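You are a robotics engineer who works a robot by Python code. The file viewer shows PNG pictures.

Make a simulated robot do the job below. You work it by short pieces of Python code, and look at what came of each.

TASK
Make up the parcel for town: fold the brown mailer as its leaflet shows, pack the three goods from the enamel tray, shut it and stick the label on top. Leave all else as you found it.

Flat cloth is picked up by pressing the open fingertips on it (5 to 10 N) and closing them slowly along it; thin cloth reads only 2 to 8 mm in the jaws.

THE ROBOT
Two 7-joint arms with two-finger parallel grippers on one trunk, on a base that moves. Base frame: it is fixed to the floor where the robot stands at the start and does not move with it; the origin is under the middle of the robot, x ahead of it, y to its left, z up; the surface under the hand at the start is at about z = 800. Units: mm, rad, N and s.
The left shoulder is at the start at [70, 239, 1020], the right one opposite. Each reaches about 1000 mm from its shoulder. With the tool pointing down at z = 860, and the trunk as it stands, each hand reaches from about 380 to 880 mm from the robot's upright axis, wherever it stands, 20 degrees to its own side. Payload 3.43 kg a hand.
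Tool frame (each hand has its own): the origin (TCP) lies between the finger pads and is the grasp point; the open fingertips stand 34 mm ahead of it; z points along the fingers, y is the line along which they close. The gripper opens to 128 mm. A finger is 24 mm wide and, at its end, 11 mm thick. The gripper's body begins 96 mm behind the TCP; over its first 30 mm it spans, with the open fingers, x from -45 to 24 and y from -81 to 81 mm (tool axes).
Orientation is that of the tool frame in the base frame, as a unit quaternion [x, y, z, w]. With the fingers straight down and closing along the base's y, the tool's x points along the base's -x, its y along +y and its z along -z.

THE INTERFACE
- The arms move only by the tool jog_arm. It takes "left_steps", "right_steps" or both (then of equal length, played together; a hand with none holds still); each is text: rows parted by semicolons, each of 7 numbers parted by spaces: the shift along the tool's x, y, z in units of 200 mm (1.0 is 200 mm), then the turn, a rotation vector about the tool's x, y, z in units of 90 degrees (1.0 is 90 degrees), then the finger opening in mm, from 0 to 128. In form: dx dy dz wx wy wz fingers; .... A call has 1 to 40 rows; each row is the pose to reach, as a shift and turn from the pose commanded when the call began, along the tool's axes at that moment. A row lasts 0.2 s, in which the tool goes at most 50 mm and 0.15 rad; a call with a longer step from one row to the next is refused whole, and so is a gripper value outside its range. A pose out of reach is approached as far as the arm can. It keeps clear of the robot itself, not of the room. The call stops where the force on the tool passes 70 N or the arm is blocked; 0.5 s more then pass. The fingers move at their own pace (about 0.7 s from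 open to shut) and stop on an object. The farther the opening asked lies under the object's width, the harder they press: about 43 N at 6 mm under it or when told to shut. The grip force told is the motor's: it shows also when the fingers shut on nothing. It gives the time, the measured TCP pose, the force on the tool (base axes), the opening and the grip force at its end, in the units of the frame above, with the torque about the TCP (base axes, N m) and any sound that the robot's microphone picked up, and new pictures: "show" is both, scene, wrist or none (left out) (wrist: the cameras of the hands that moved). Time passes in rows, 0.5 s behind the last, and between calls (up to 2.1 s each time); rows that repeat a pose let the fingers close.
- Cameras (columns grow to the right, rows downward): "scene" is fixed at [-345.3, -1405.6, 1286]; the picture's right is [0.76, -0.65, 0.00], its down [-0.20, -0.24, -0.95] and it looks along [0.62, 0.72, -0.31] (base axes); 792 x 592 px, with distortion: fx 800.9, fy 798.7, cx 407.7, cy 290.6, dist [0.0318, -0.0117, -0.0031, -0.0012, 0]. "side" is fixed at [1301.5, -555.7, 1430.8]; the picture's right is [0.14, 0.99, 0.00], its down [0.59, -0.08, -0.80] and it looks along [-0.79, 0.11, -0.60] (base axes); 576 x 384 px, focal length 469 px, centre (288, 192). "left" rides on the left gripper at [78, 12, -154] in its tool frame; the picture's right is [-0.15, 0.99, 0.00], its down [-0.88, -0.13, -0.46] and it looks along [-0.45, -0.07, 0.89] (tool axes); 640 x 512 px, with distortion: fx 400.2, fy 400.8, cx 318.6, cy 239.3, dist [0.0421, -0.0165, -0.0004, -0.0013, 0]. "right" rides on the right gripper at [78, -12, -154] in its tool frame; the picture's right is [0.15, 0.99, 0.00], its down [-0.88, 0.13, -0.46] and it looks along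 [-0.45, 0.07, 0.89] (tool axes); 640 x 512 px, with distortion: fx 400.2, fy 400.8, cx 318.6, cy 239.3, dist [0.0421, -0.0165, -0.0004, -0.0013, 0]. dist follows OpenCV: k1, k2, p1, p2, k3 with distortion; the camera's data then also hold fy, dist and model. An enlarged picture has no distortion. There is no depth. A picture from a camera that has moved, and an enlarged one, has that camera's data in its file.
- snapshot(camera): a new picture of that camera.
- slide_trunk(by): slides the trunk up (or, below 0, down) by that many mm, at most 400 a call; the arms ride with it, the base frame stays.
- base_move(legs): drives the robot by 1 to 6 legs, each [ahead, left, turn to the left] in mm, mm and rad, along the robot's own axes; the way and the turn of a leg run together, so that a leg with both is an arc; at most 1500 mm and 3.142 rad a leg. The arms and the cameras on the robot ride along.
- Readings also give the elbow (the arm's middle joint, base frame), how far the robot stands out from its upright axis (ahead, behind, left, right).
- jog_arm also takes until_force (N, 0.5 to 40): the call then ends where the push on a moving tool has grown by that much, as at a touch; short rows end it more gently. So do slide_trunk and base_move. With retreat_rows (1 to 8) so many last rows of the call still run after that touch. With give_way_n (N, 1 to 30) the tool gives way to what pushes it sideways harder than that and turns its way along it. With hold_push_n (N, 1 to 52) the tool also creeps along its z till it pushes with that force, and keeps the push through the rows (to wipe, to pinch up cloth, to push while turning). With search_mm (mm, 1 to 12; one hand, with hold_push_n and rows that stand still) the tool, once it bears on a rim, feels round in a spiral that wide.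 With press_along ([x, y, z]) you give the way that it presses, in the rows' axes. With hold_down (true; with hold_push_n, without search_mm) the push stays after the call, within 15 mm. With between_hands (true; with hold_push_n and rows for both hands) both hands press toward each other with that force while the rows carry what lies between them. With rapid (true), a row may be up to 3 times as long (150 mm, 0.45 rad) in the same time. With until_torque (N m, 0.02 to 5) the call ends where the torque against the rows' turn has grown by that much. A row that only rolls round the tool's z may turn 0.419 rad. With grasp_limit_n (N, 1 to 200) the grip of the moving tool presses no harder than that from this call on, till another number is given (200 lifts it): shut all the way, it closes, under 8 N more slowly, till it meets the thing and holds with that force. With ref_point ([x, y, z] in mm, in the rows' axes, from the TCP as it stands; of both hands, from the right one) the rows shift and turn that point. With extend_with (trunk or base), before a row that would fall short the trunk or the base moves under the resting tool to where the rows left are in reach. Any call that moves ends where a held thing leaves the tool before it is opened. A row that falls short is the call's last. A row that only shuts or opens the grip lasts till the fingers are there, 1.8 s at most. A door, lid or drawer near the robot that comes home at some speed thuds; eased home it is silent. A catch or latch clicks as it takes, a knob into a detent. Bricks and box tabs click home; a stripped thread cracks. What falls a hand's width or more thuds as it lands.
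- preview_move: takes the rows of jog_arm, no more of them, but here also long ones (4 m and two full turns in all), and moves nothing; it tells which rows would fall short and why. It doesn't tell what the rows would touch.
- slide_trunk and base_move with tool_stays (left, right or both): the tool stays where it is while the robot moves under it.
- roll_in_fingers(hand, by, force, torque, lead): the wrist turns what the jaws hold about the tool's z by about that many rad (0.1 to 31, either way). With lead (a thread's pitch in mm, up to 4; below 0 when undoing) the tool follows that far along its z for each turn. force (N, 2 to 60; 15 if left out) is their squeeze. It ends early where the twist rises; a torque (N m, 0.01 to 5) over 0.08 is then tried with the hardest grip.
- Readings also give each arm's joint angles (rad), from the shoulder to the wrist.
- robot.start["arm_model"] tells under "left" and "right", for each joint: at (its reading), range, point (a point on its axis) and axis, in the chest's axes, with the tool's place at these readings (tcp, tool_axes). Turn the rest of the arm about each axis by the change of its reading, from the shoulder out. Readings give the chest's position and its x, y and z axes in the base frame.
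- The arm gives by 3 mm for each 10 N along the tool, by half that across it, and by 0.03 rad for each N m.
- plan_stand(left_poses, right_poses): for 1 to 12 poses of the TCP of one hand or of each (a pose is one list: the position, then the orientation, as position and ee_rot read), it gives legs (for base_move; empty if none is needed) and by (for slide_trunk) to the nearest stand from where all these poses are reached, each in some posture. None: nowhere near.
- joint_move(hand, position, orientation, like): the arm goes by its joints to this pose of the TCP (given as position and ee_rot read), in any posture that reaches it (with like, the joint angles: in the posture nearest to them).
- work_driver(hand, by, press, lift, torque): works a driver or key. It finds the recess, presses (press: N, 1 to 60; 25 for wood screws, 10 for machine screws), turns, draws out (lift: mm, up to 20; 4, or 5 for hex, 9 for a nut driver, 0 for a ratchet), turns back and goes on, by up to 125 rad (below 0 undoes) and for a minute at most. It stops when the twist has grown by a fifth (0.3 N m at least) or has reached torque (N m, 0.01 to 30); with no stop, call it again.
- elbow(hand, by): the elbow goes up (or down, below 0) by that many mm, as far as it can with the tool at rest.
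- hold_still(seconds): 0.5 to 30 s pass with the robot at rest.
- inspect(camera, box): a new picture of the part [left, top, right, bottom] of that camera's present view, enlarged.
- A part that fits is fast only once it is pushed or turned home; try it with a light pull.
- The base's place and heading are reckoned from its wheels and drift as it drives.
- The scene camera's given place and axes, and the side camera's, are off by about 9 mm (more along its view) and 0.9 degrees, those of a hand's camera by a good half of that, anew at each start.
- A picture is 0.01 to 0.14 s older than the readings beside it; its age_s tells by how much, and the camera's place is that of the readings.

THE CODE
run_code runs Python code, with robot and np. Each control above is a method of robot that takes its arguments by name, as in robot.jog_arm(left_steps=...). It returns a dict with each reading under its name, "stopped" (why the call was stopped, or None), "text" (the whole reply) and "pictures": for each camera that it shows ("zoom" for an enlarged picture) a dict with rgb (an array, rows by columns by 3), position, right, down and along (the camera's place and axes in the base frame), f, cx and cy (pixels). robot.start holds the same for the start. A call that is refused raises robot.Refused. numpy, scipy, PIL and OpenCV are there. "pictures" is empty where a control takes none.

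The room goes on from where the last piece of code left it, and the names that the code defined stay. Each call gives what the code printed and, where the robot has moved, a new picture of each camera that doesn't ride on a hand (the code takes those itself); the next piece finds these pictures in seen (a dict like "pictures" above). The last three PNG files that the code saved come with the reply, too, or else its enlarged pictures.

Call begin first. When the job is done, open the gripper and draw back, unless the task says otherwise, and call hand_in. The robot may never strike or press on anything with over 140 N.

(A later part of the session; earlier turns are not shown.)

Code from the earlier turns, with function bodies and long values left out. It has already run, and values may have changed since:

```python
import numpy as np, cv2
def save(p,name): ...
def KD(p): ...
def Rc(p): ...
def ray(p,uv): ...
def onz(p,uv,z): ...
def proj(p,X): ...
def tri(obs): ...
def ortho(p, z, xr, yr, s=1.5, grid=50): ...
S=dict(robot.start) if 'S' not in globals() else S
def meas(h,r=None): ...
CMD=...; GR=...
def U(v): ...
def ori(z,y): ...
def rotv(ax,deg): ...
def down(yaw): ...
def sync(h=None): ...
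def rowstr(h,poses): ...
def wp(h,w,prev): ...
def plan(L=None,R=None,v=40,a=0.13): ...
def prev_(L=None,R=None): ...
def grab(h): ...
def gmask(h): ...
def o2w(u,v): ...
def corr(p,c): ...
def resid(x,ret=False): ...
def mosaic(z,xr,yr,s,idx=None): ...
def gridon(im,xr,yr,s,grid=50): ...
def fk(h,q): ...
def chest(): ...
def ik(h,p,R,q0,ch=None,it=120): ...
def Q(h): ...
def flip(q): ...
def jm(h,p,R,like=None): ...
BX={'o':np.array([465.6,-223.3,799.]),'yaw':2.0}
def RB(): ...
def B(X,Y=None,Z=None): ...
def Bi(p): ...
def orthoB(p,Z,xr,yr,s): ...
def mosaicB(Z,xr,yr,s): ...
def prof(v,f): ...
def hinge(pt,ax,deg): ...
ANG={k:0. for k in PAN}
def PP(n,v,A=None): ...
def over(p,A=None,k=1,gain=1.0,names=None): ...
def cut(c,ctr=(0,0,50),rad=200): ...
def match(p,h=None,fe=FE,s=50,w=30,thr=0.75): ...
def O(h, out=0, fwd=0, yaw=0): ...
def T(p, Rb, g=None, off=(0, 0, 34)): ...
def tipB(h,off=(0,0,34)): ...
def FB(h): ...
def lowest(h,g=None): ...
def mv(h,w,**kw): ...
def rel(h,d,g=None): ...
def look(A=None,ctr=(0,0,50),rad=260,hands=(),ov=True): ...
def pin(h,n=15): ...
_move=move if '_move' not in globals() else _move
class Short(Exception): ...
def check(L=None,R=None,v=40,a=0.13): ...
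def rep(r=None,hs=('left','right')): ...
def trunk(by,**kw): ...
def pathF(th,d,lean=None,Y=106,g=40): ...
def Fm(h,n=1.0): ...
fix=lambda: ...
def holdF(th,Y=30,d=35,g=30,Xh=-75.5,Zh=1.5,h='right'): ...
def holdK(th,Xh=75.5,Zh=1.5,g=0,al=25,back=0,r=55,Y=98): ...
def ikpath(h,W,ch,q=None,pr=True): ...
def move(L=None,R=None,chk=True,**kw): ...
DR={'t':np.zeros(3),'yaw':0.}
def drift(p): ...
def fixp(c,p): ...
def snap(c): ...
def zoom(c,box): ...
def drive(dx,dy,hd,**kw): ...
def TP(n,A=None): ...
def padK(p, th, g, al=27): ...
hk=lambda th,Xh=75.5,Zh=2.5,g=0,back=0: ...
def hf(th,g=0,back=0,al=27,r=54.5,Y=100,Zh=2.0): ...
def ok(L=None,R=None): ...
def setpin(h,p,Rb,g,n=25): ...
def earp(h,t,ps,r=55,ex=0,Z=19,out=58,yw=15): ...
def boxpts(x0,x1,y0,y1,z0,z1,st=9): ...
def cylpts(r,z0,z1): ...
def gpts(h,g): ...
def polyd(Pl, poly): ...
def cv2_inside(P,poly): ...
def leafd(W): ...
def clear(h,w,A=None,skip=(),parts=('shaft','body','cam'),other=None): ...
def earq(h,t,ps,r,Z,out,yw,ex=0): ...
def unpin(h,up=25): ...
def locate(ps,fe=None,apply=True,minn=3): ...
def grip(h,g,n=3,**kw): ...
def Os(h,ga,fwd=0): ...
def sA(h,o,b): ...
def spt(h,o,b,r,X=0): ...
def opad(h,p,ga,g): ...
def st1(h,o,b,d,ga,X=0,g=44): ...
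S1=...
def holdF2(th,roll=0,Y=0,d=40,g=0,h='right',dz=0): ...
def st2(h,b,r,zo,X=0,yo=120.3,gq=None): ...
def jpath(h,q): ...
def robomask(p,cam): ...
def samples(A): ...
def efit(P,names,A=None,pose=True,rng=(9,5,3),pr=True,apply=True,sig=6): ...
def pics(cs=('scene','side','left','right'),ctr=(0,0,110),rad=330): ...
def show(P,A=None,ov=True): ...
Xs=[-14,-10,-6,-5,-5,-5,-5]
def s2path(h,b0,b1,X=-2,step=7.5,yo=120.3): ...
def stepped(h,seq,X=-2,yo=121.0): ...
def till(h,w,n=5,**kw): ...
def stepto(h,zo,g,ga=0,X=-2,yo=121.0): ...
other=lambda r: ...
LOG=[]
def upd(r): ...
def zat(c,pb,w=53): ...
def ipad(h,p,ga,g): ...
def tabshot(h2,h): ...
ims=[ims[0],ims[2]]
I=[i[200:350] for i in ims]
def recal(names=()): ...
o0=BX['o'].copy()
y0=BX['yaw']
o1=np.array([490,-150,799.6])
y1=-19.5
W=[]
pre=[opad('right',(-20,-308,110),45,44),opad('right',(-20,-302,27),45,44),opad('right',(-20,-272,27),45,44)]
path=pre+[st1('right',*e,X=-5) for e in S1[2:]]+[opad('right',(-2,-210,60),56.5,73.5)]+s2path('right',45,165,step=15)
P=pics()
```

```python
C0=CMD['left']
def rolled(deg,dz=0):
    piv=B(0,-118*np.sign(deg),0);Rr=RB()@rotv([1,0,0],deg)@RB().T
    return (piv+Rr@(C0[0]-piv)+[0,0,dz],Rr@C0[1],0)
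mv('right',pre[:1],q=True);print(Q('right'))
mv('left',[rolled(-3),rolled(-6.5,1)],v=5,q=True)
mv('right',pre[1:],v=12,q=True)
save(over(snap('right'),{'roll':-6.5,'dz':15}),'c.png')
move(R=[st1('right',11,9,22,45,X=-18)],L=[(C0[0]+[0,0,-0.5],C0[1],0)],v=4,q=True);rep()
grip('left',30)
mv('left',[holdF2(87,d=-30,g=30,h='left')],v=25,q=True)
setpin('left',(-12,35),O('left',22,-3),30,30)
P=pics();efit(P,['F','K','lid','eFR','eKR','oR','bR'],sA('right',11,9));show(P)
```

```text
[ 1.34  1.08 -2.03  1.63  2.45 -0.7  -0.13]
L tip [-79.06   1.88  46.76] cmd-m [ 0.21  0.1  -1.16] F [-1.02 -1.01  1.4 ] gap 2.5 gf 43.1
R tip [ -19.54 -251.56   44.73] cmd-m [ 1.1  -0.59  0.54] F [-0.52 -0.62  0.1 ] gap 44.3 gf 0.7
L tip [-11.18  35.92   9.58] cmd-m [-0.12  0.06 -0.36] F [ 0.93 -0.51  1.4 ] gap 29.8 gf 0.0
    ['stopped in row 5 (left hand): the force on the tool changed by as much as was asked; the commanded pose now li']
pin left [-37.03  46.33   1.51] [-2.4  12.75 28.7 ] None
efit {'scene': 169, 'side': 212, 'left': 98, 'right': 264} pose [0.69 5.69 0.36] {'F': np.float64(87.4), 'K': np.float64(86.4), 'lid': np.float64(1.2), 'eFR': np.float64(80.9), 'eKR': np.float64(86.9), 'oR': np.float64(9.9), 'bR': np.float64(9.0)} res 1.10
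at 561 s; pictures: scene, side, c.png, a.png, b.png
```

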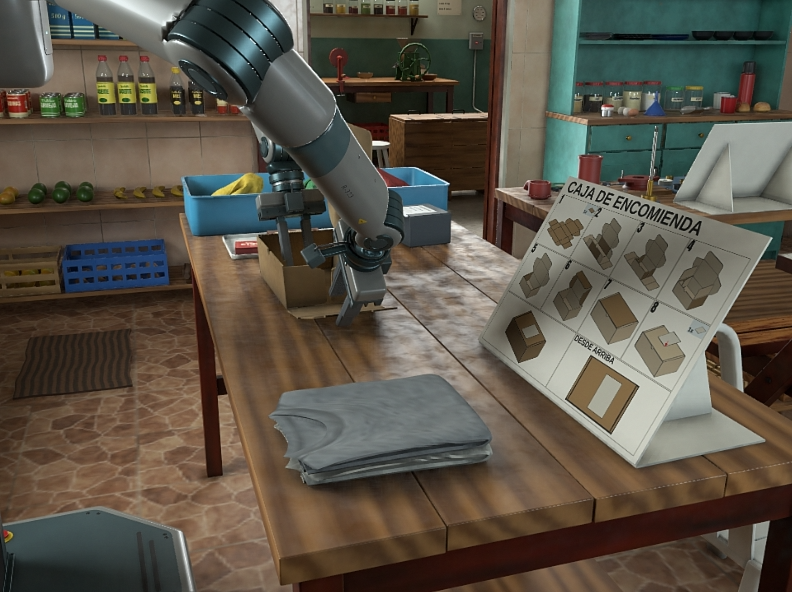

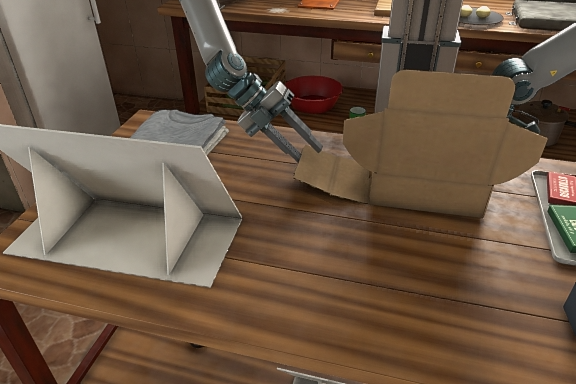

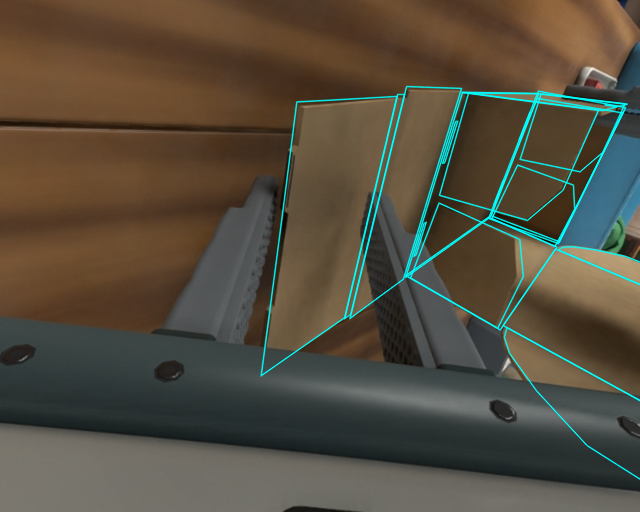

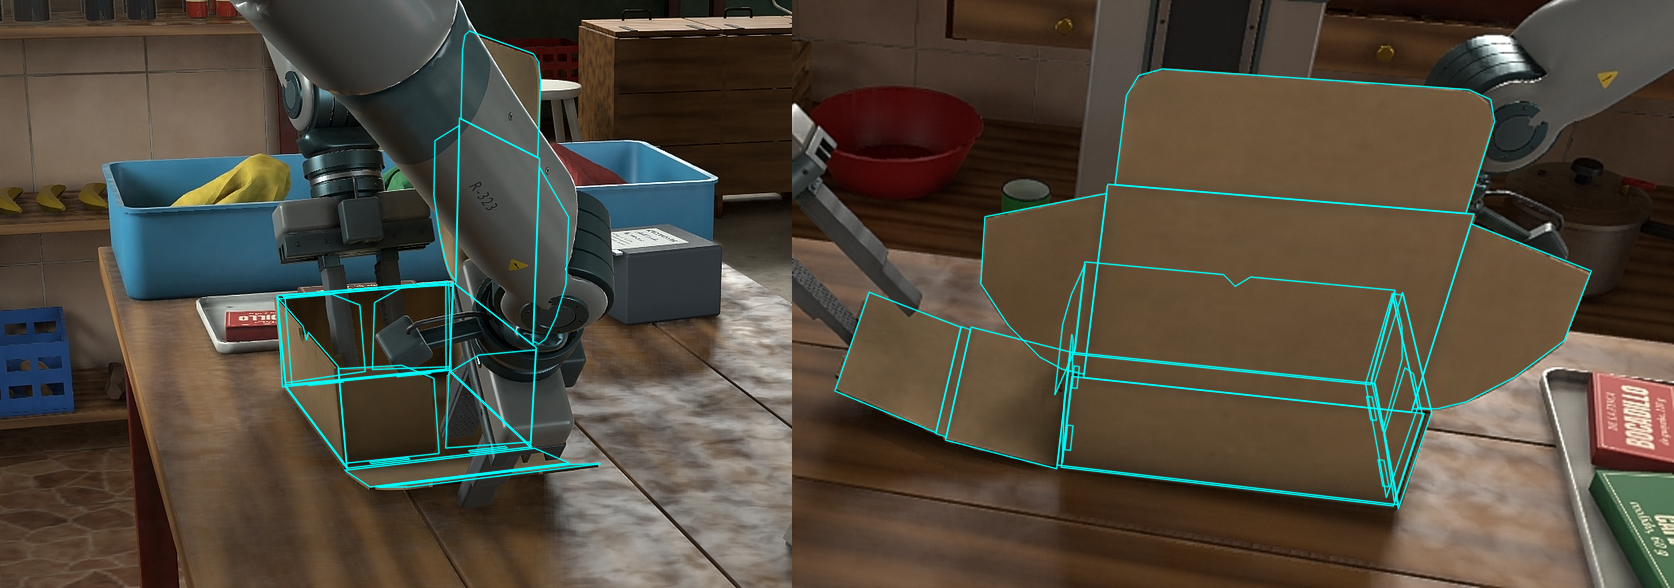

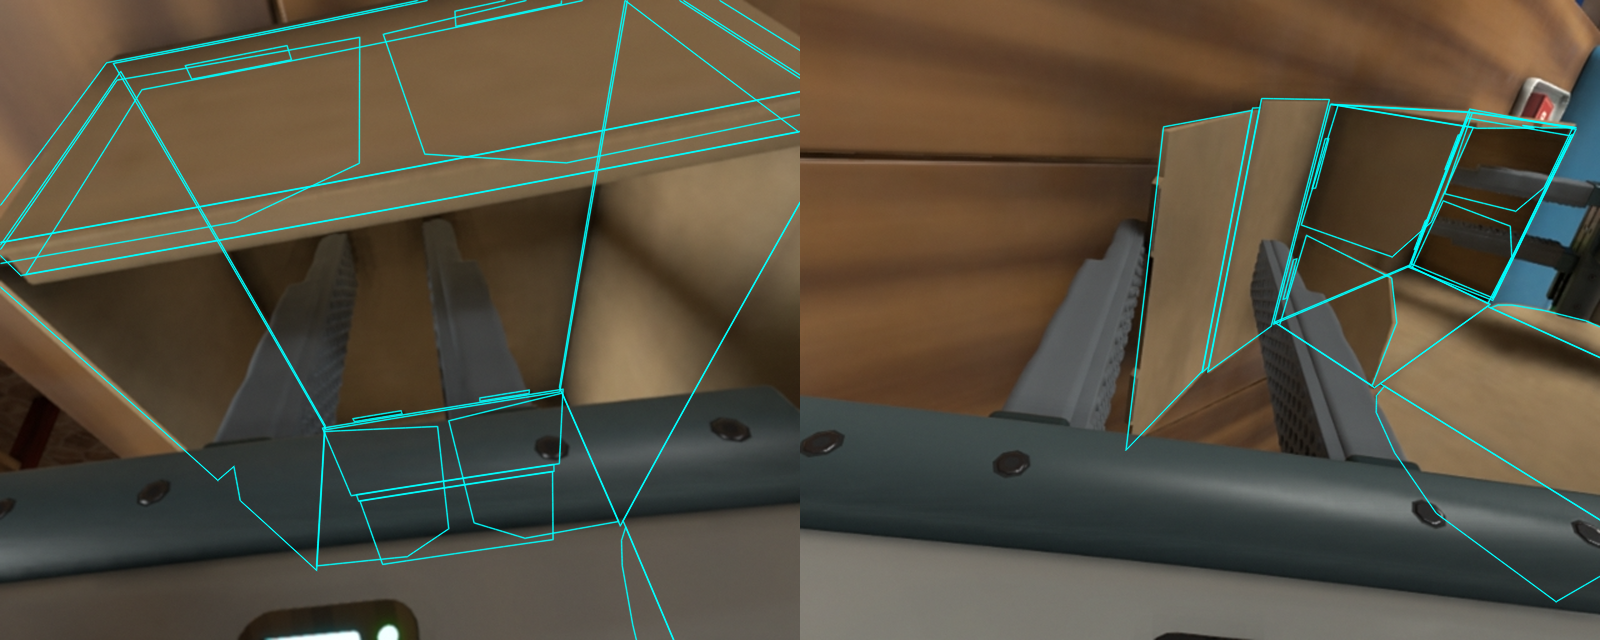

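```python
def pin(h,n=25):
    d=CMD[h][1].T@np.array([0,0,-1.])
    r=mv(h,[(None,None)],hold=5,hold_push_n=n,hold_down=True,press_along=[float(v) for v in d],q=True);print('pin',h,lowest(h),FB(h),r['stopped']);return r
unpin('left',6);r=_move(L=[rel('left',(0,0,-12))],v=2,until_force=3,q=True);pin('left',30)
P=pics();efit(P,['oR','bR'],rng=(5,3))
r=mv('right',[st1('right',*e,X=x) for e,x in zip(S1[2:9],Xs)],v=8,until_force=7,q=True);print(Fm('right'),FB('left'))
P=pics();efit(P,['F','K','lid','oR','bR'],sA('right',88,22),rng=(10,6,3),sig=12);show(P)
```

```text
L tip [-11.4   27.01   8.28] cmd-m [ 0.01 -0.14 -0.15] F [-0.33  0.63  0.4 ] gap 29.6 gf 0.1
    ['stopped in row 2 (left hand): the force on the tool changed by as much as was asked; the commanded pose now li']
pin left [-37.49  37.84   2.2 ] [-2.46  5.71 29.7 ] None
efit {'scene': 173, 'side': 212, 'left': 85, 'right': 264} pose [ 0.04 -2.04  0.09] {'oR': np.float64(10.2), 'bR': np.float64(9.2)} res 1.09
[-0.62 -0.64  0.4 ] [-2.3  4.7 30.1]
efit {'scene': 258, 'side': 185, 'left': 94, 'right': 222} pose [-0.51 -0.8   0.03] {'F': np.float64(86.7), 'K': np.float64(84.8), 'lid': np.float64(3.3), 'oR': np.float64(90.0), 'bR': np.float64(20.7)} res 0.79
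at 576 s; pictures: scene, side, a.png, b.png
```

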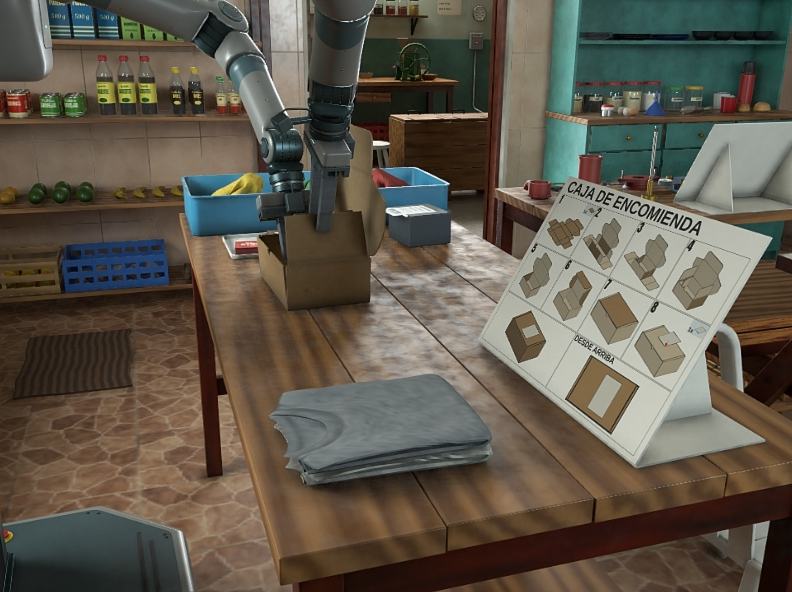

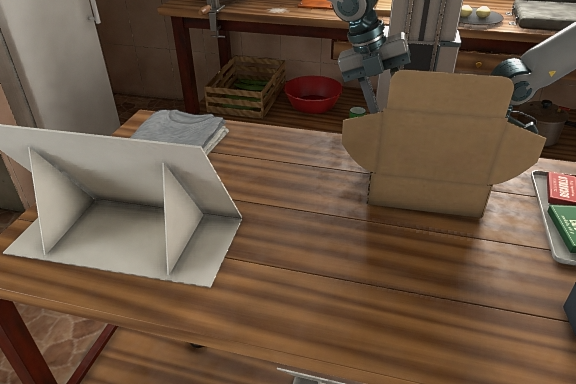

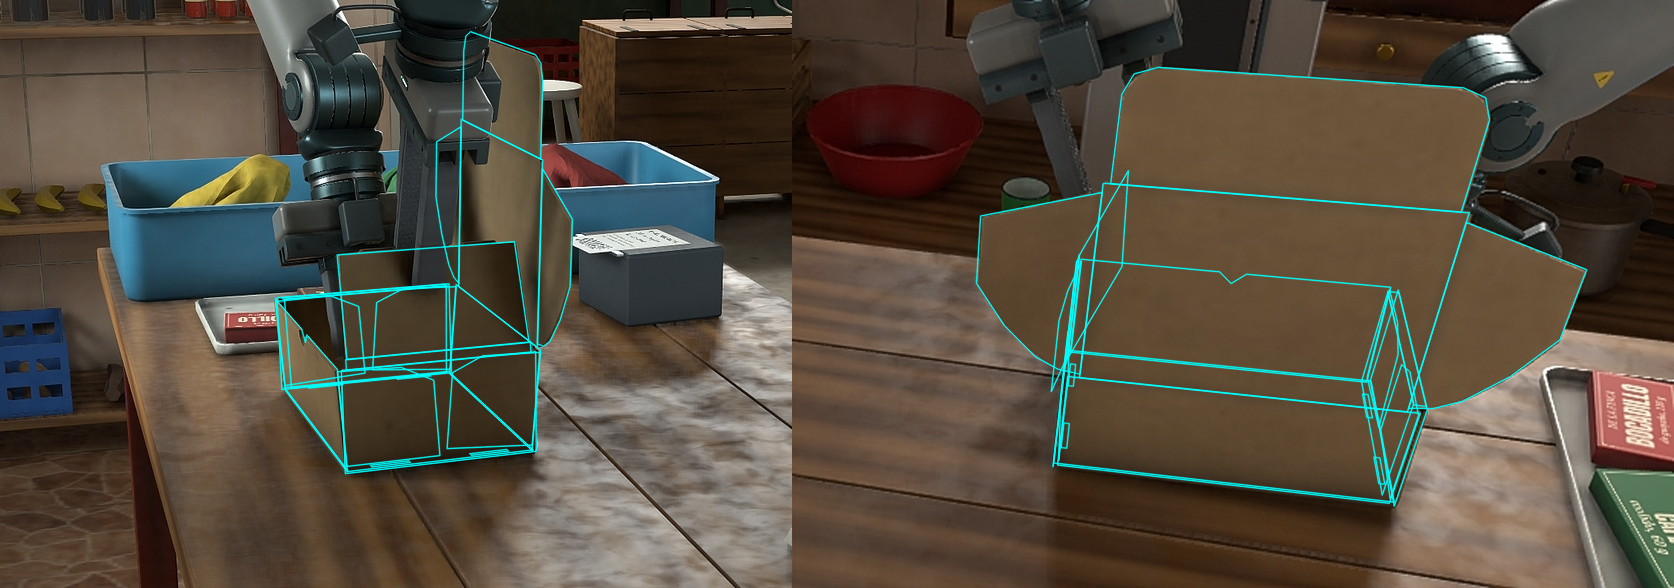

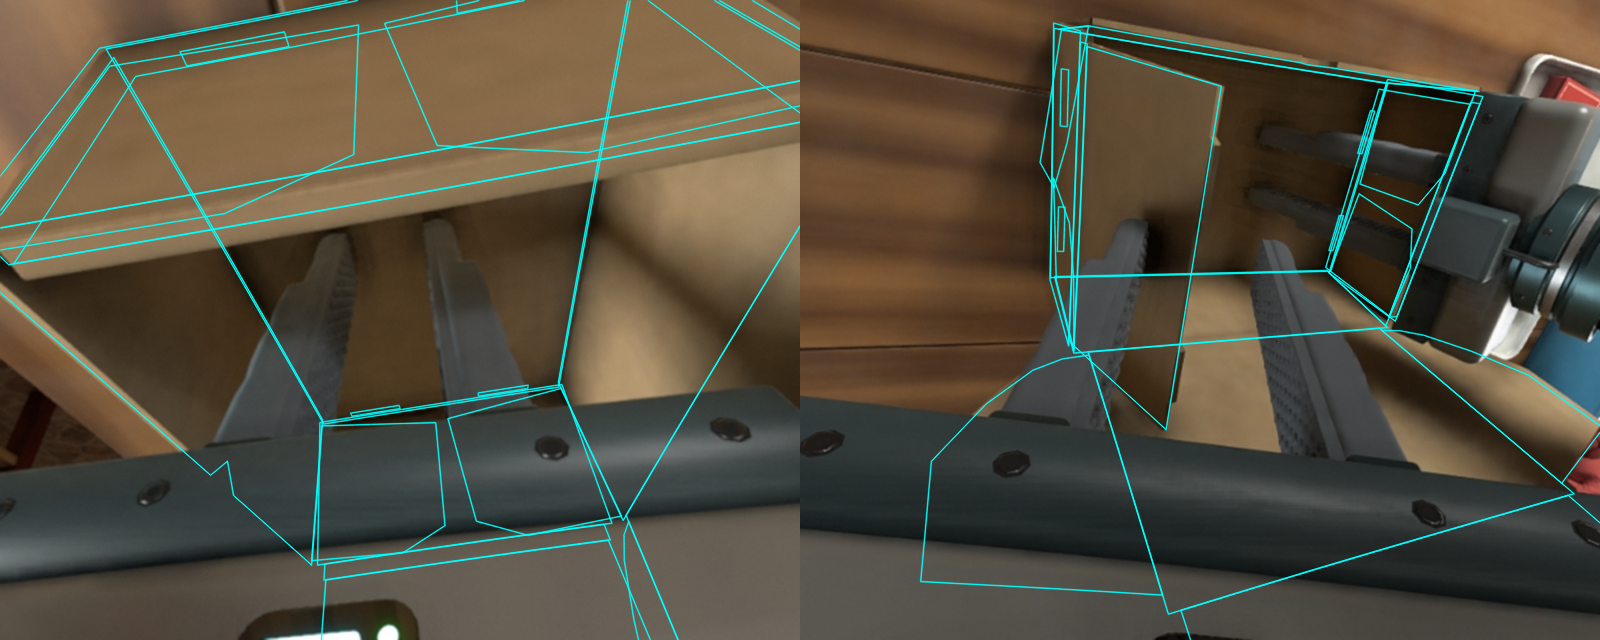

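```python
ANG.update(eFR=89,eKR=89)
hp=(*meas('left'),30)
print(clear('right',st1('right',*S1[-1],X=-3),sA('right',89,78),other=hp))
r=mv('right',[st1('right',*e,X=-3) for e in S1[9:]],v=8,until_force=7,q=True);print(Fm('right'))
mv('right',[st1('right',86,62,25,20,X=-3),st1('right',72,52,25,20,X=-3),st1('right',60,42,22,22,X=-3),opad('right',(-3,-180,146),25,44)],v=10,q=True)
p,R=CMD['right'];mv('right',[(p-45*R[:,2],R,44),opad('right',(-2,-235,120),45,72),opad('right',(-2,-210,60),56.5,73.5)],v=20,hold=1,q=True)
P=pics();efit(P,['F','K','lid','oR','bR'],sA('right',62,37),rng=(10,6,3),sig=10)
mv('right',s2path('right',45,45,yo=122.5),v=8,until_force=7,q=True);print(Fm('right',.5))
for w in s2path('right',60,120,step=15,yo=122.5): till('right',w,v=6,a=0.06)
P=pics();show(P,sA('right',88,118))
```

```text
shaft-iR 37, body-lid 43, body-fR 43
[0.51 1.24 1.7 ]
efit {'scene': 133, 'side': 197, 'left': 99, 'right': 164} pose [1.02 0.36 0.04] {'F': np.float64(87.3), 'K': np.float64(85.0), 'lid': np.float64(3.6), 'oR': np.float64(64.7), 'bR': np.float64(37.0)} res 0.79
[-0.28 -0.1  -0.5 ]
opad [  -3.07 -122.46   66.25] gap 73.5 gf 0.2 F [-0.22  0.03  1.6 ] []
opad [  -2.32 -123.01   63.11] gap 70.6 gf 0.2 F [ 1.24 -0.2   1.2 ] []
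opad [  -2.07 -123.14   61.77] gap 66.8 gf 1.0 F [-0.83  0.55  1.6 ] []
opad [  -1.29 -122.32   57.41] gap 63.2 gf 1.1 F [ 0.87 -0.65  1.8 ] []
opad [  -2.87 -122.61   53.68] gap 56.5 gf 1.3 F [-0.05  1.04  0.7 ] []
at 599 s; pictures: scene, side, a.png, b.png
```

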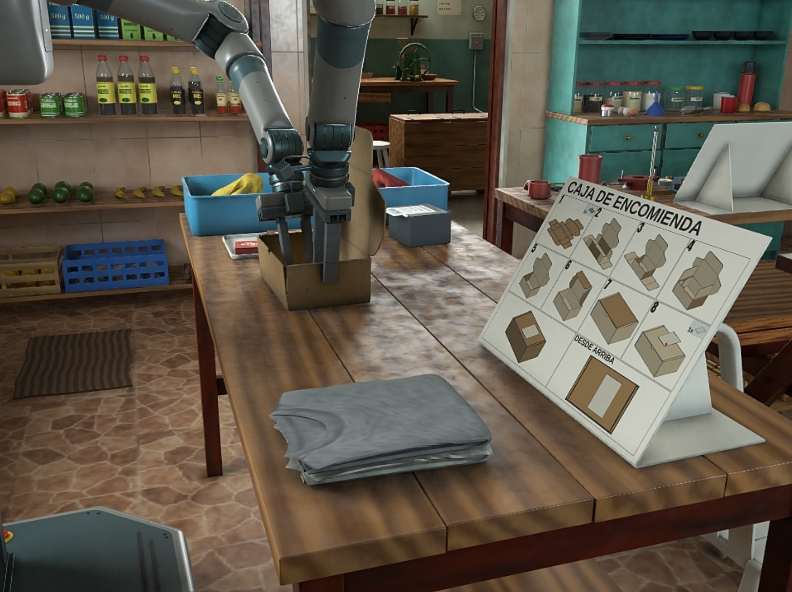

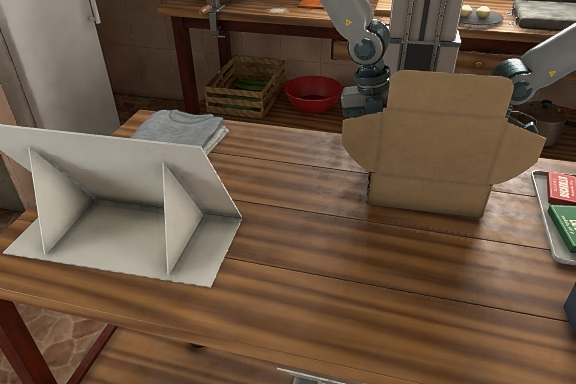

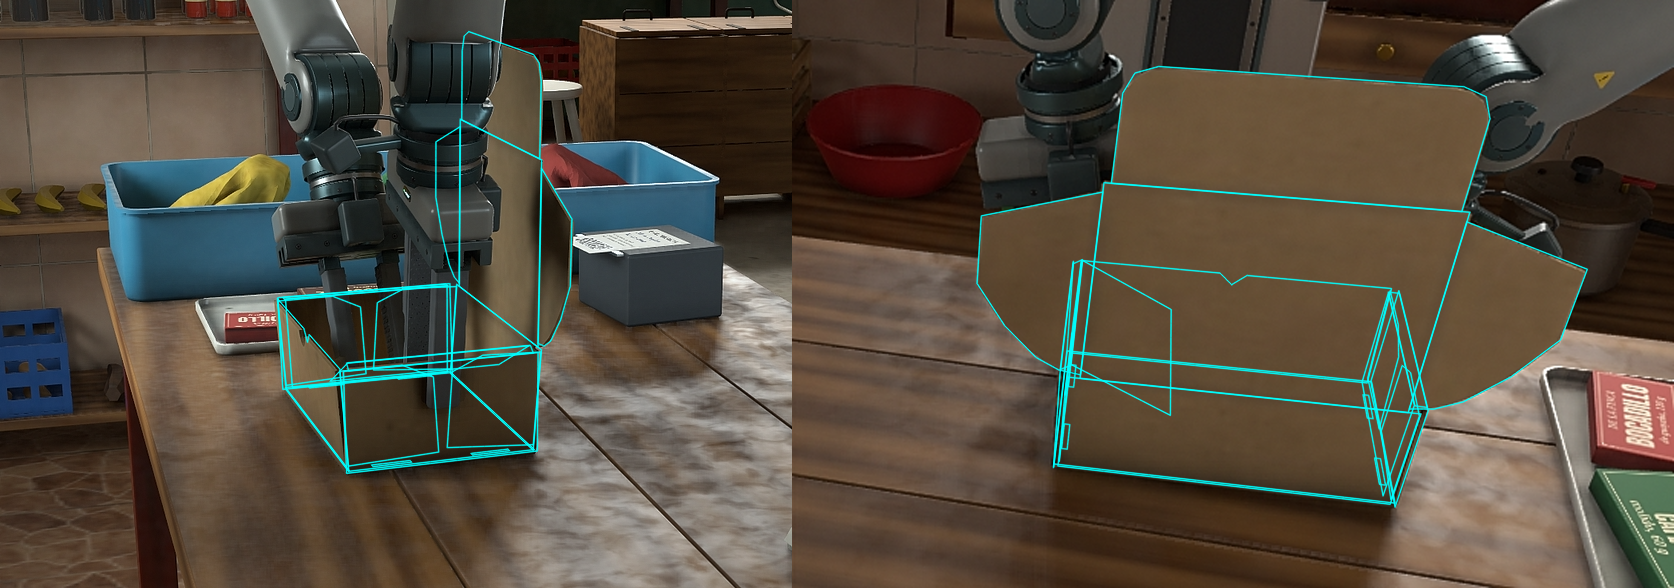

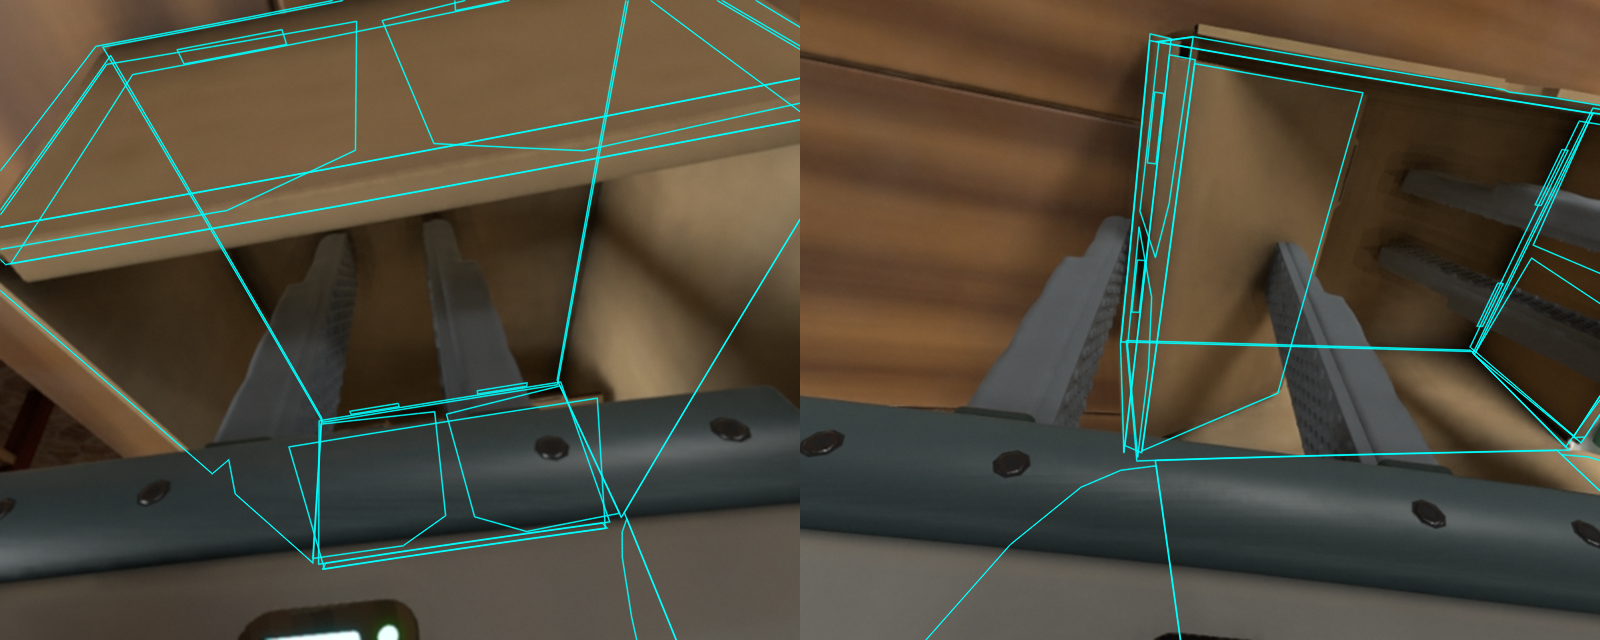

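```python
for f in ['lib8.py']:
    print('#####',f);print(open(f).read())
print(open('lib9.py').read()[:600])
print(ANG,BX,GR)
rep(S)
P=pics();show(P,ov=False)
```

```text
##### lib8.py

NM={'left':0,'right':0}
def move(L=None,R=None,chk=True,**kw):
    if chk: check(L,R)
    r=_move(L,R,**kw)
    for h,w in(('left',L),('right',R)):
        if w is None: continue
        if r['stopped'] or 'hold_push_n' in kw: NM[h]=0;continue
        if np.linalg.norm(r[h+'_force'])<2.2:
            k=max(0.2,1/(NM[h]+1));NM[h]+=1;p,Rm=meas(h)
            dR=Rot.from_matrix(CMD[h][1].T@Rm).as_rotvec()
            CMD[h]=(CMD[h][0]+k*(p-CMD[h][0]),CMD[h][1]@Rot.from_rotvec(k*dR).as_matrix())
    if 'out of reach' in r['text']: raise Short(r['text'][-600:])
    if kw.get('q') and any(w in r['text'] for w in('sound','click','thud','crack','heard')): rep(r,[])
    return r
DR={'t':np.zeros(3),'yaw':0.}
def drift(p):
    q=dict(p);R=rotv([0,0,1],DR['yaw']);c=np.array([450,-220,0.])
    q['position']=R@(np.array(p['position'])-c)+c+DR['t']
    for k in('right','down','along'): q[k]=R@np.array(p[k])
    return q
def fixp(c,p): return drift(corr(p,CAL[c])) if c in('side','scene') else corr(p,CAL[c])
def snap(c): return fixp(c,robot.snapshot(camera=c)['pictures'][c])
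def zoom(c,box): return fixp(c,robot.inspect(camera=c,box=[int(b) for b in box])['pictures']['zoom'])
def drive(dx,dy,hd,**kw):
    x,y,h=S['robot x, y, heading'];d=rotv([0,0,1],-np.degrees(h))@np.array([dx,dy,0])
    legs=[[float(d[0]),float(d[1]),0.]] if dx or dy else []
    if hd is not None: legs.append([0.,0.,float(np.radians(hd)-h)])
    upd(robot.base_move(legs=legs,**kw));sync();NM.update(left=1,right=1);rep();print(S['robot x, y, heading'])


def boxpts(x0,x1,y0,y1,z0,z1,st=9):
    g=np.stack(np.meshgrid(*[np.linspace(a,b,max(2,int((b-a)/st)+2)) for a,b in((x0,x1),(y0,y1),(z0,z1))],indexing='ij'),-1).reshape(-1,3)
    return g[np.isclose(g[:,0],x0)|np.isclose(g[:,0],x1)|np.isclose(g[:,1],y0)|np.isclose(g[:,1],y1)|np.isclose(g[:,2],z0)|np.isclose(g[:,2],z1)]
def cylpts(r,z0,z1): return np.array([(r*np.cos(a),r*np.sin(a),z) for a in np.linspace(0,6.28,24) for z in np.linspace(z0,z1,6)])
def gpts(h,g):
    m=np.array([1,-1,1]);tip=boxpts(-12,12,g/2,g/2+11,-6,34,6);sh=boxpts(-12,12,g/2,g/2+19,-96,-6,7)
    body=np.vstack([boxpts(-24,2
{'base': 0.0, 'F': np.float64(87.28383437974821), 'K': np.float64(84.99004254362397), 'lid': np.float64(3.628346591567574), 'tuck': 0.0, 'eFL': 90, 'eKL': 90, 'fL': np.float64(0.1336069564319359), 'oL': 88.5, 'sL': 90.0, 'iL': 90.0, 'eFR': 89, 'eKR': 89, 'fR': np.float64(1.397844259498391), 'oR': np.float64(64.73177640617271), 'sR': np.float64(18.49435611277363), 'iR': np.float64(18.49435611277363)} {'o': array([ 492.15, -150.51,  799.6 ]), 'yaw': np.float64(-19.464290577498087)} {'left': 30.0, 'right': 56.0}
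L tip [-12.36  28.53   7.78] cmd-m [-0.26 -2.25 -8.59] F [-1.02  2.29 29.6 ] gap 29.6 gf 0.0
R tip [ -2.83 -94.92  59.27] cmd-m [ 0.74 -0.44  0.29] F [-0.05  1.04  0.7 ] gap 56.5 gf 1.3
at 599 s; pictures: a.png, b.png
```

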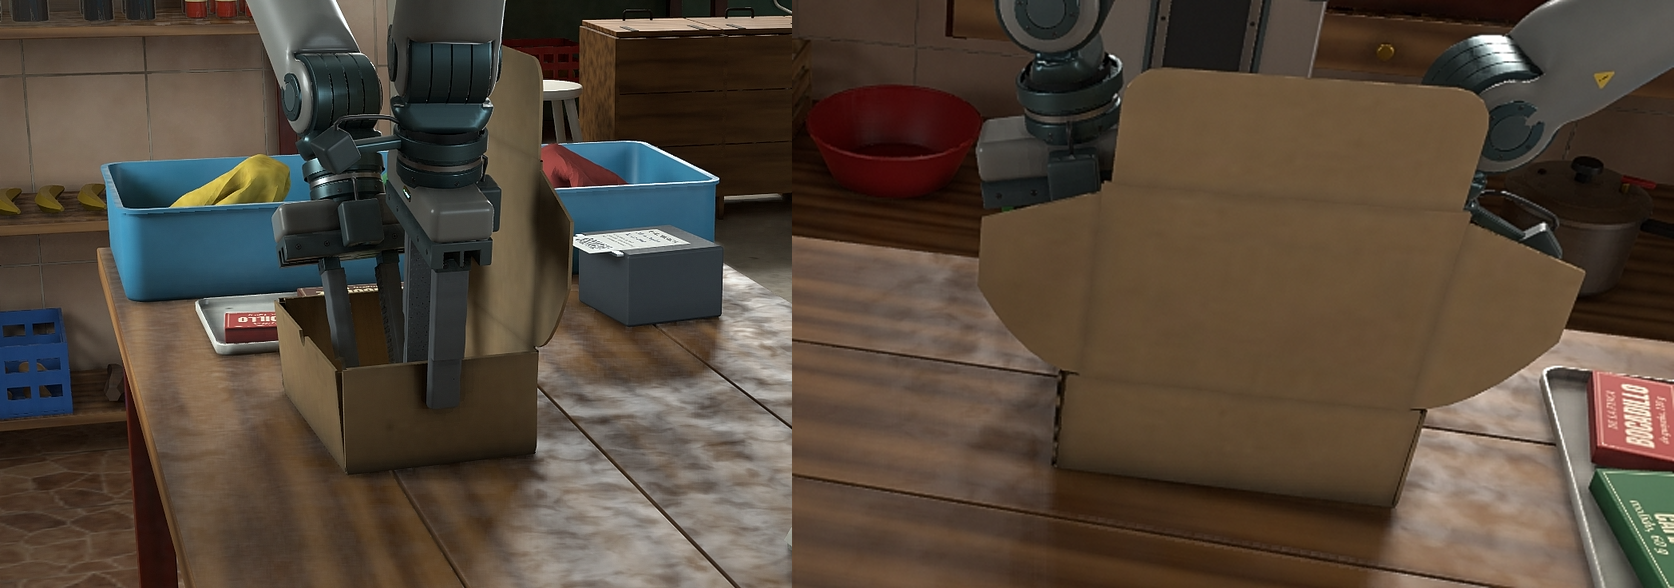

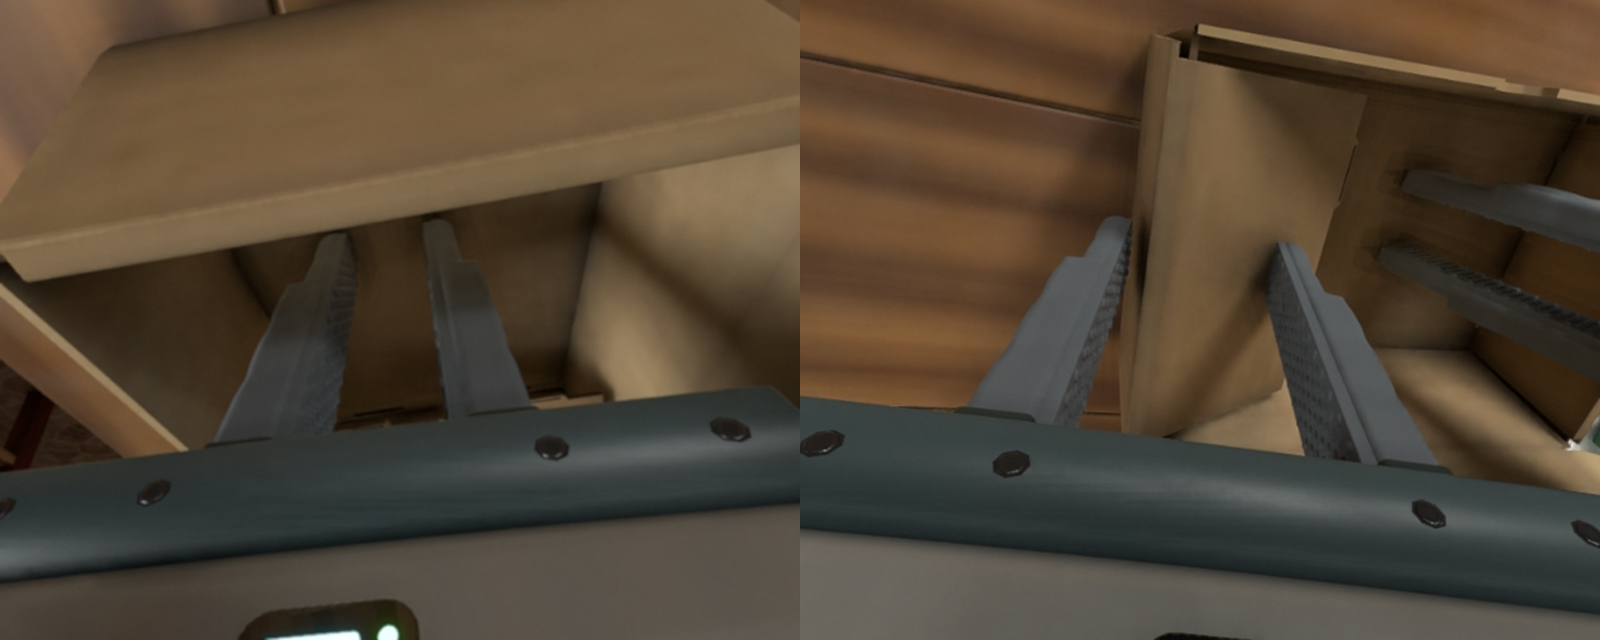

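```python
W=s2path('right',127.5,150,step=7.5,yo=122)
for w in W: print(Bi(w[0]+w[1]@[0,-w[2]/2,34]),w[2],np.degrees(np.arcsin((RB().T@w[1][:,2])[1])))
print(ok(R=W))
for w in W: till('right',w,v=6,a=0.06)
P=pics(('scene','side','right'));show(P,ov=False)
```

```text
[  -2. -122.   52.] 52.5 7.734185303773008
[  -2. -122.   50.] 49.0 3.9091042185121347
[  -2.  -122.    45.5] 45.5 2.430702414343248
[  -2. -122.   41.] 38.5 1.3739392352493949
ok
opad [  -2.47 -122.76   51.71] gap 52.6 gf 1.0 F [-0.49  1.1   1.1 ] []
opad [  -2.47 -122.41   50.43] gap 49.0 gf 0.8 F [0.56 2.   0.7 ] []
opad [  -1.91 -121.55   45.57] gap 45.3 gf 1.5 F [0.4  0.67 2.2 ] []
opad [  -1.61 -122.48   40.9 ] gap 38.6 gf 0.6 F [0.84 0.62 1.9 ] []
at 603 s; pictures: scene, side, a.png, b.png
```

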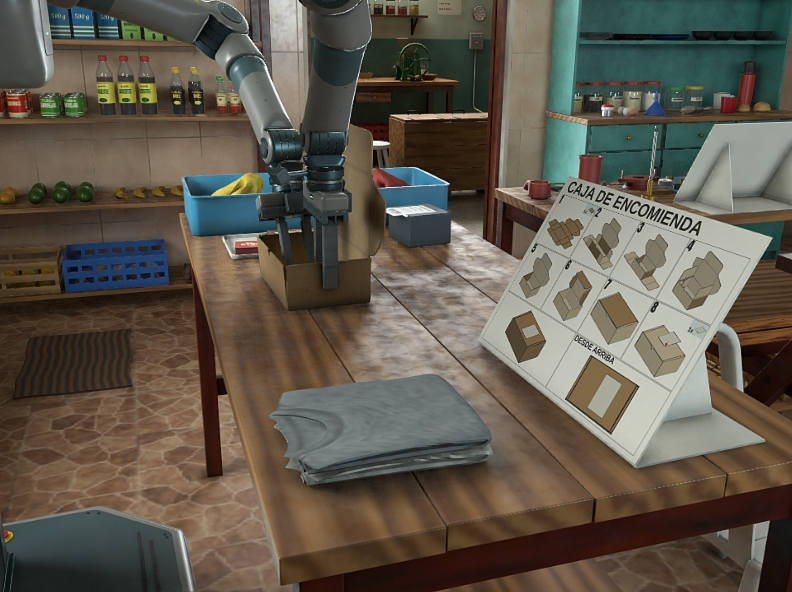

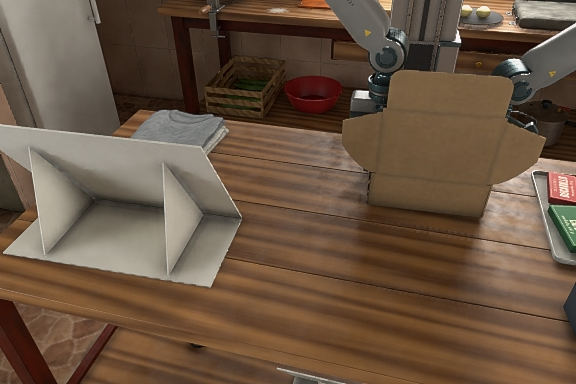

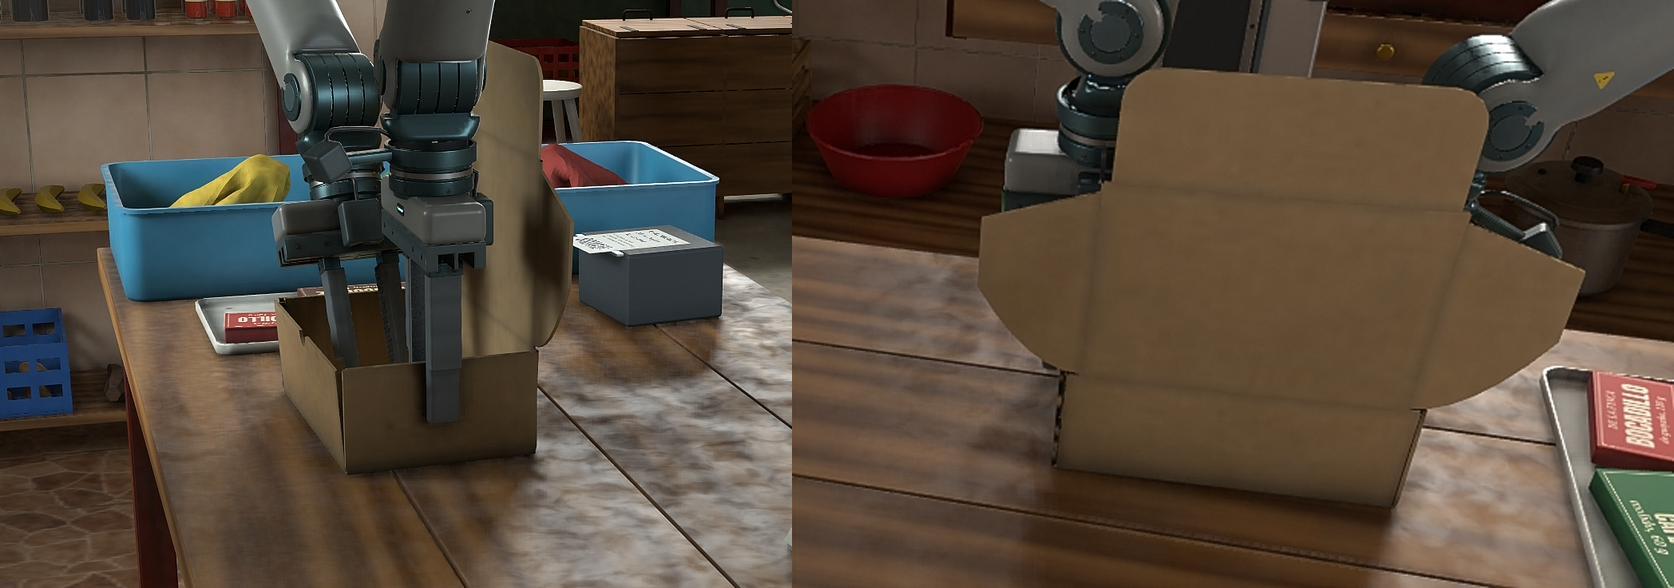

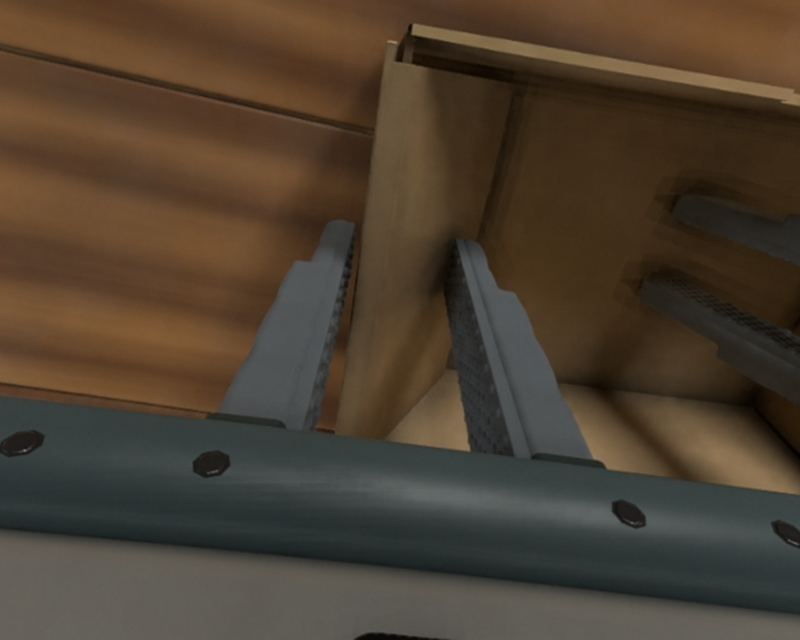

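```python
h='right'
for a in [(32,42,-1,123.5),(24,42,-2,124),(16,42,-3,124.5)]:
    till(h,opad(h,(-2,-a[3],a[0]),a[2],a[1]),v=4,hold=1)
for a in [(16,38,-3,124.5),(16,34,-3,124.5),(16,30,-3,124.5)]:
    r=stepto(h,a[0],a[1],a[2],-2,a[3])
    if S['right_gripper_force']>10: break
save(np.hstack([tabshot('right','right'),zat('right',(-30,-100,30),120)['rgb']]),'a.png')
```

```text
opad [  -3.15 -124.45   31.08] gap 42.6 gf 0.7 F [0.2  1.24 1.4 ] []
opad [  -4.2  -124.98   23.8 ] gap 42.6 gf 0.5 F [0.49 1.02 2.4 ] []
opad [  -1.64 -125.67   17.15] gap 42.6 gf 0.8 F [0.43 0.89 1.5 ] []
opad [  -2.43 -127.38   15.85] gap 42.7 gf 0.7 F [-0.93  0.84  0.5 ] []
opad [  -2.69 -124.74   16.8 ] gap 37.8 gf 0.1 F [-0.89  1.91  0.3 ] []
opad [  -0.6  -125.89   15.88] gap 37.7 gf 1.7 F [ 0.07  3.1  -0.6 ] []
opad [  -0.56 -123.15   16.31] gap 34.6 gf 3.2 F [ 0.93  6.06 -1.  ] []
opad [  -0.51 -123.52   16.18] gap 34.9 gf 3.4 F [ 0.37  7.34 -0.6 ] []
opad [  -1.23 -124.51   17.17] gap 31.4 gf 5.8 F [-0.39  5.59 -0.2 ] []
at 611 s; pictures: scene, side, a.png
```

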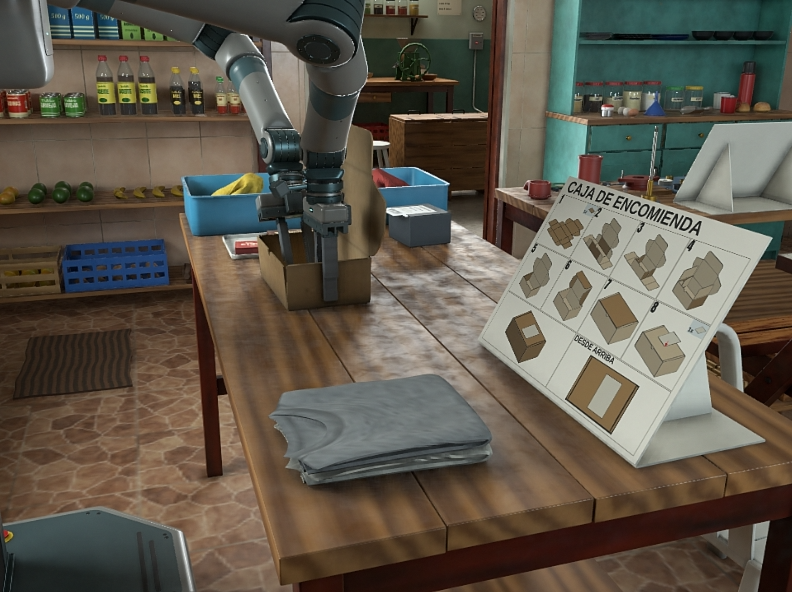

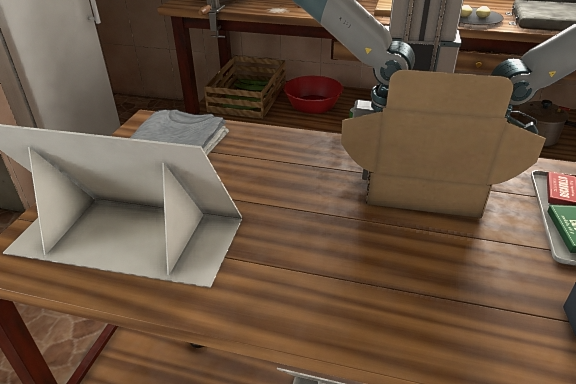

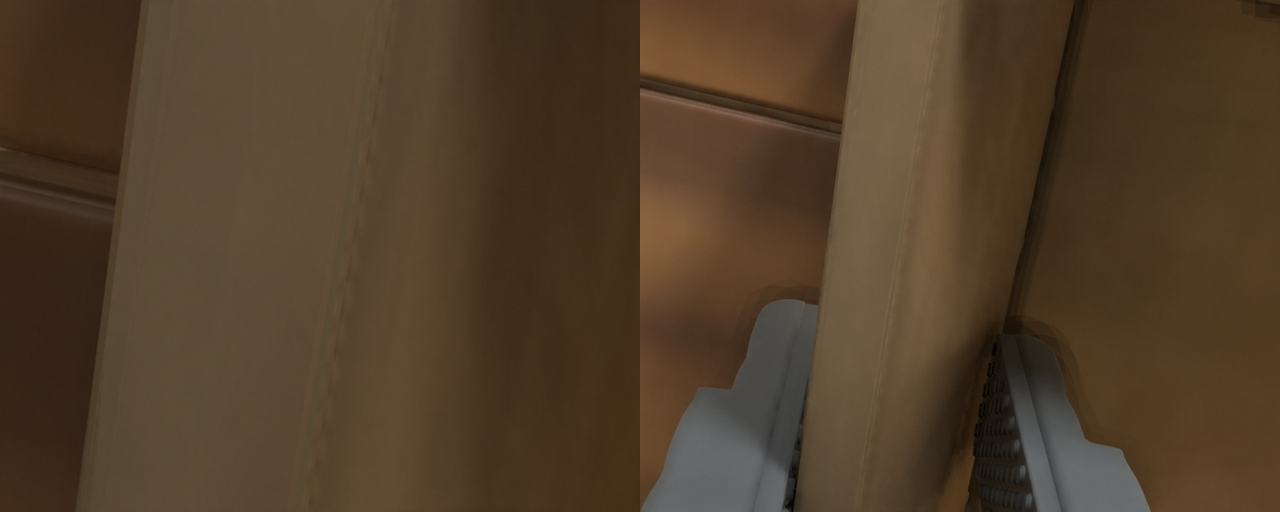

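```python
for a in [(16.5,26,-2,123.2),(17,22,-1,122.2),(17.5,18,0,121.2)]:
    r=stepto(h,a[0],a[1],a[2],-2,a[3])
    if S['right_gripper_force']>14: break
print(S['left_force'],Q('right'))
save(np.hstack([tabshot('right','right'),zat('right',(-30,-100,30),120)['rgb']]),'a.png')
```

```text
opad [  -1.22 -124.11   16.85] gap 31.0 gf 3.9 F [ 0.28  7.31 -2.  ] []
opad [  -1.83 -122.98   16.96] gap 27.1 gf 6.1 F [-0.44  5.15 -0.3 ] []
opad [  -1.83 -122.44   16.58] gap 26.4 gf 3.3 F [ 0.22  8.67 -0.1 ] []
opad [  -1.35 -122.21   16.04] gap 22.6 gf 5.6 F [1.33 5.24 1.  ] []
opad [  -1.43 -122.19   15.85] gap 22.6 gf 4.2 F [ 1.56  8.5  -1.  ] []
opad [  -1.19 -120.58   16.9 ] gap 19.4 gf 7.2 F [ 1.84  6.8  -0.6 ] []
[-0.3, 2.1, 28.8] [ 1.38  0.35 -2.16  1.63  1.3  -0.93  1.42]
at 616 s; pictures: scene, side, a.png
```

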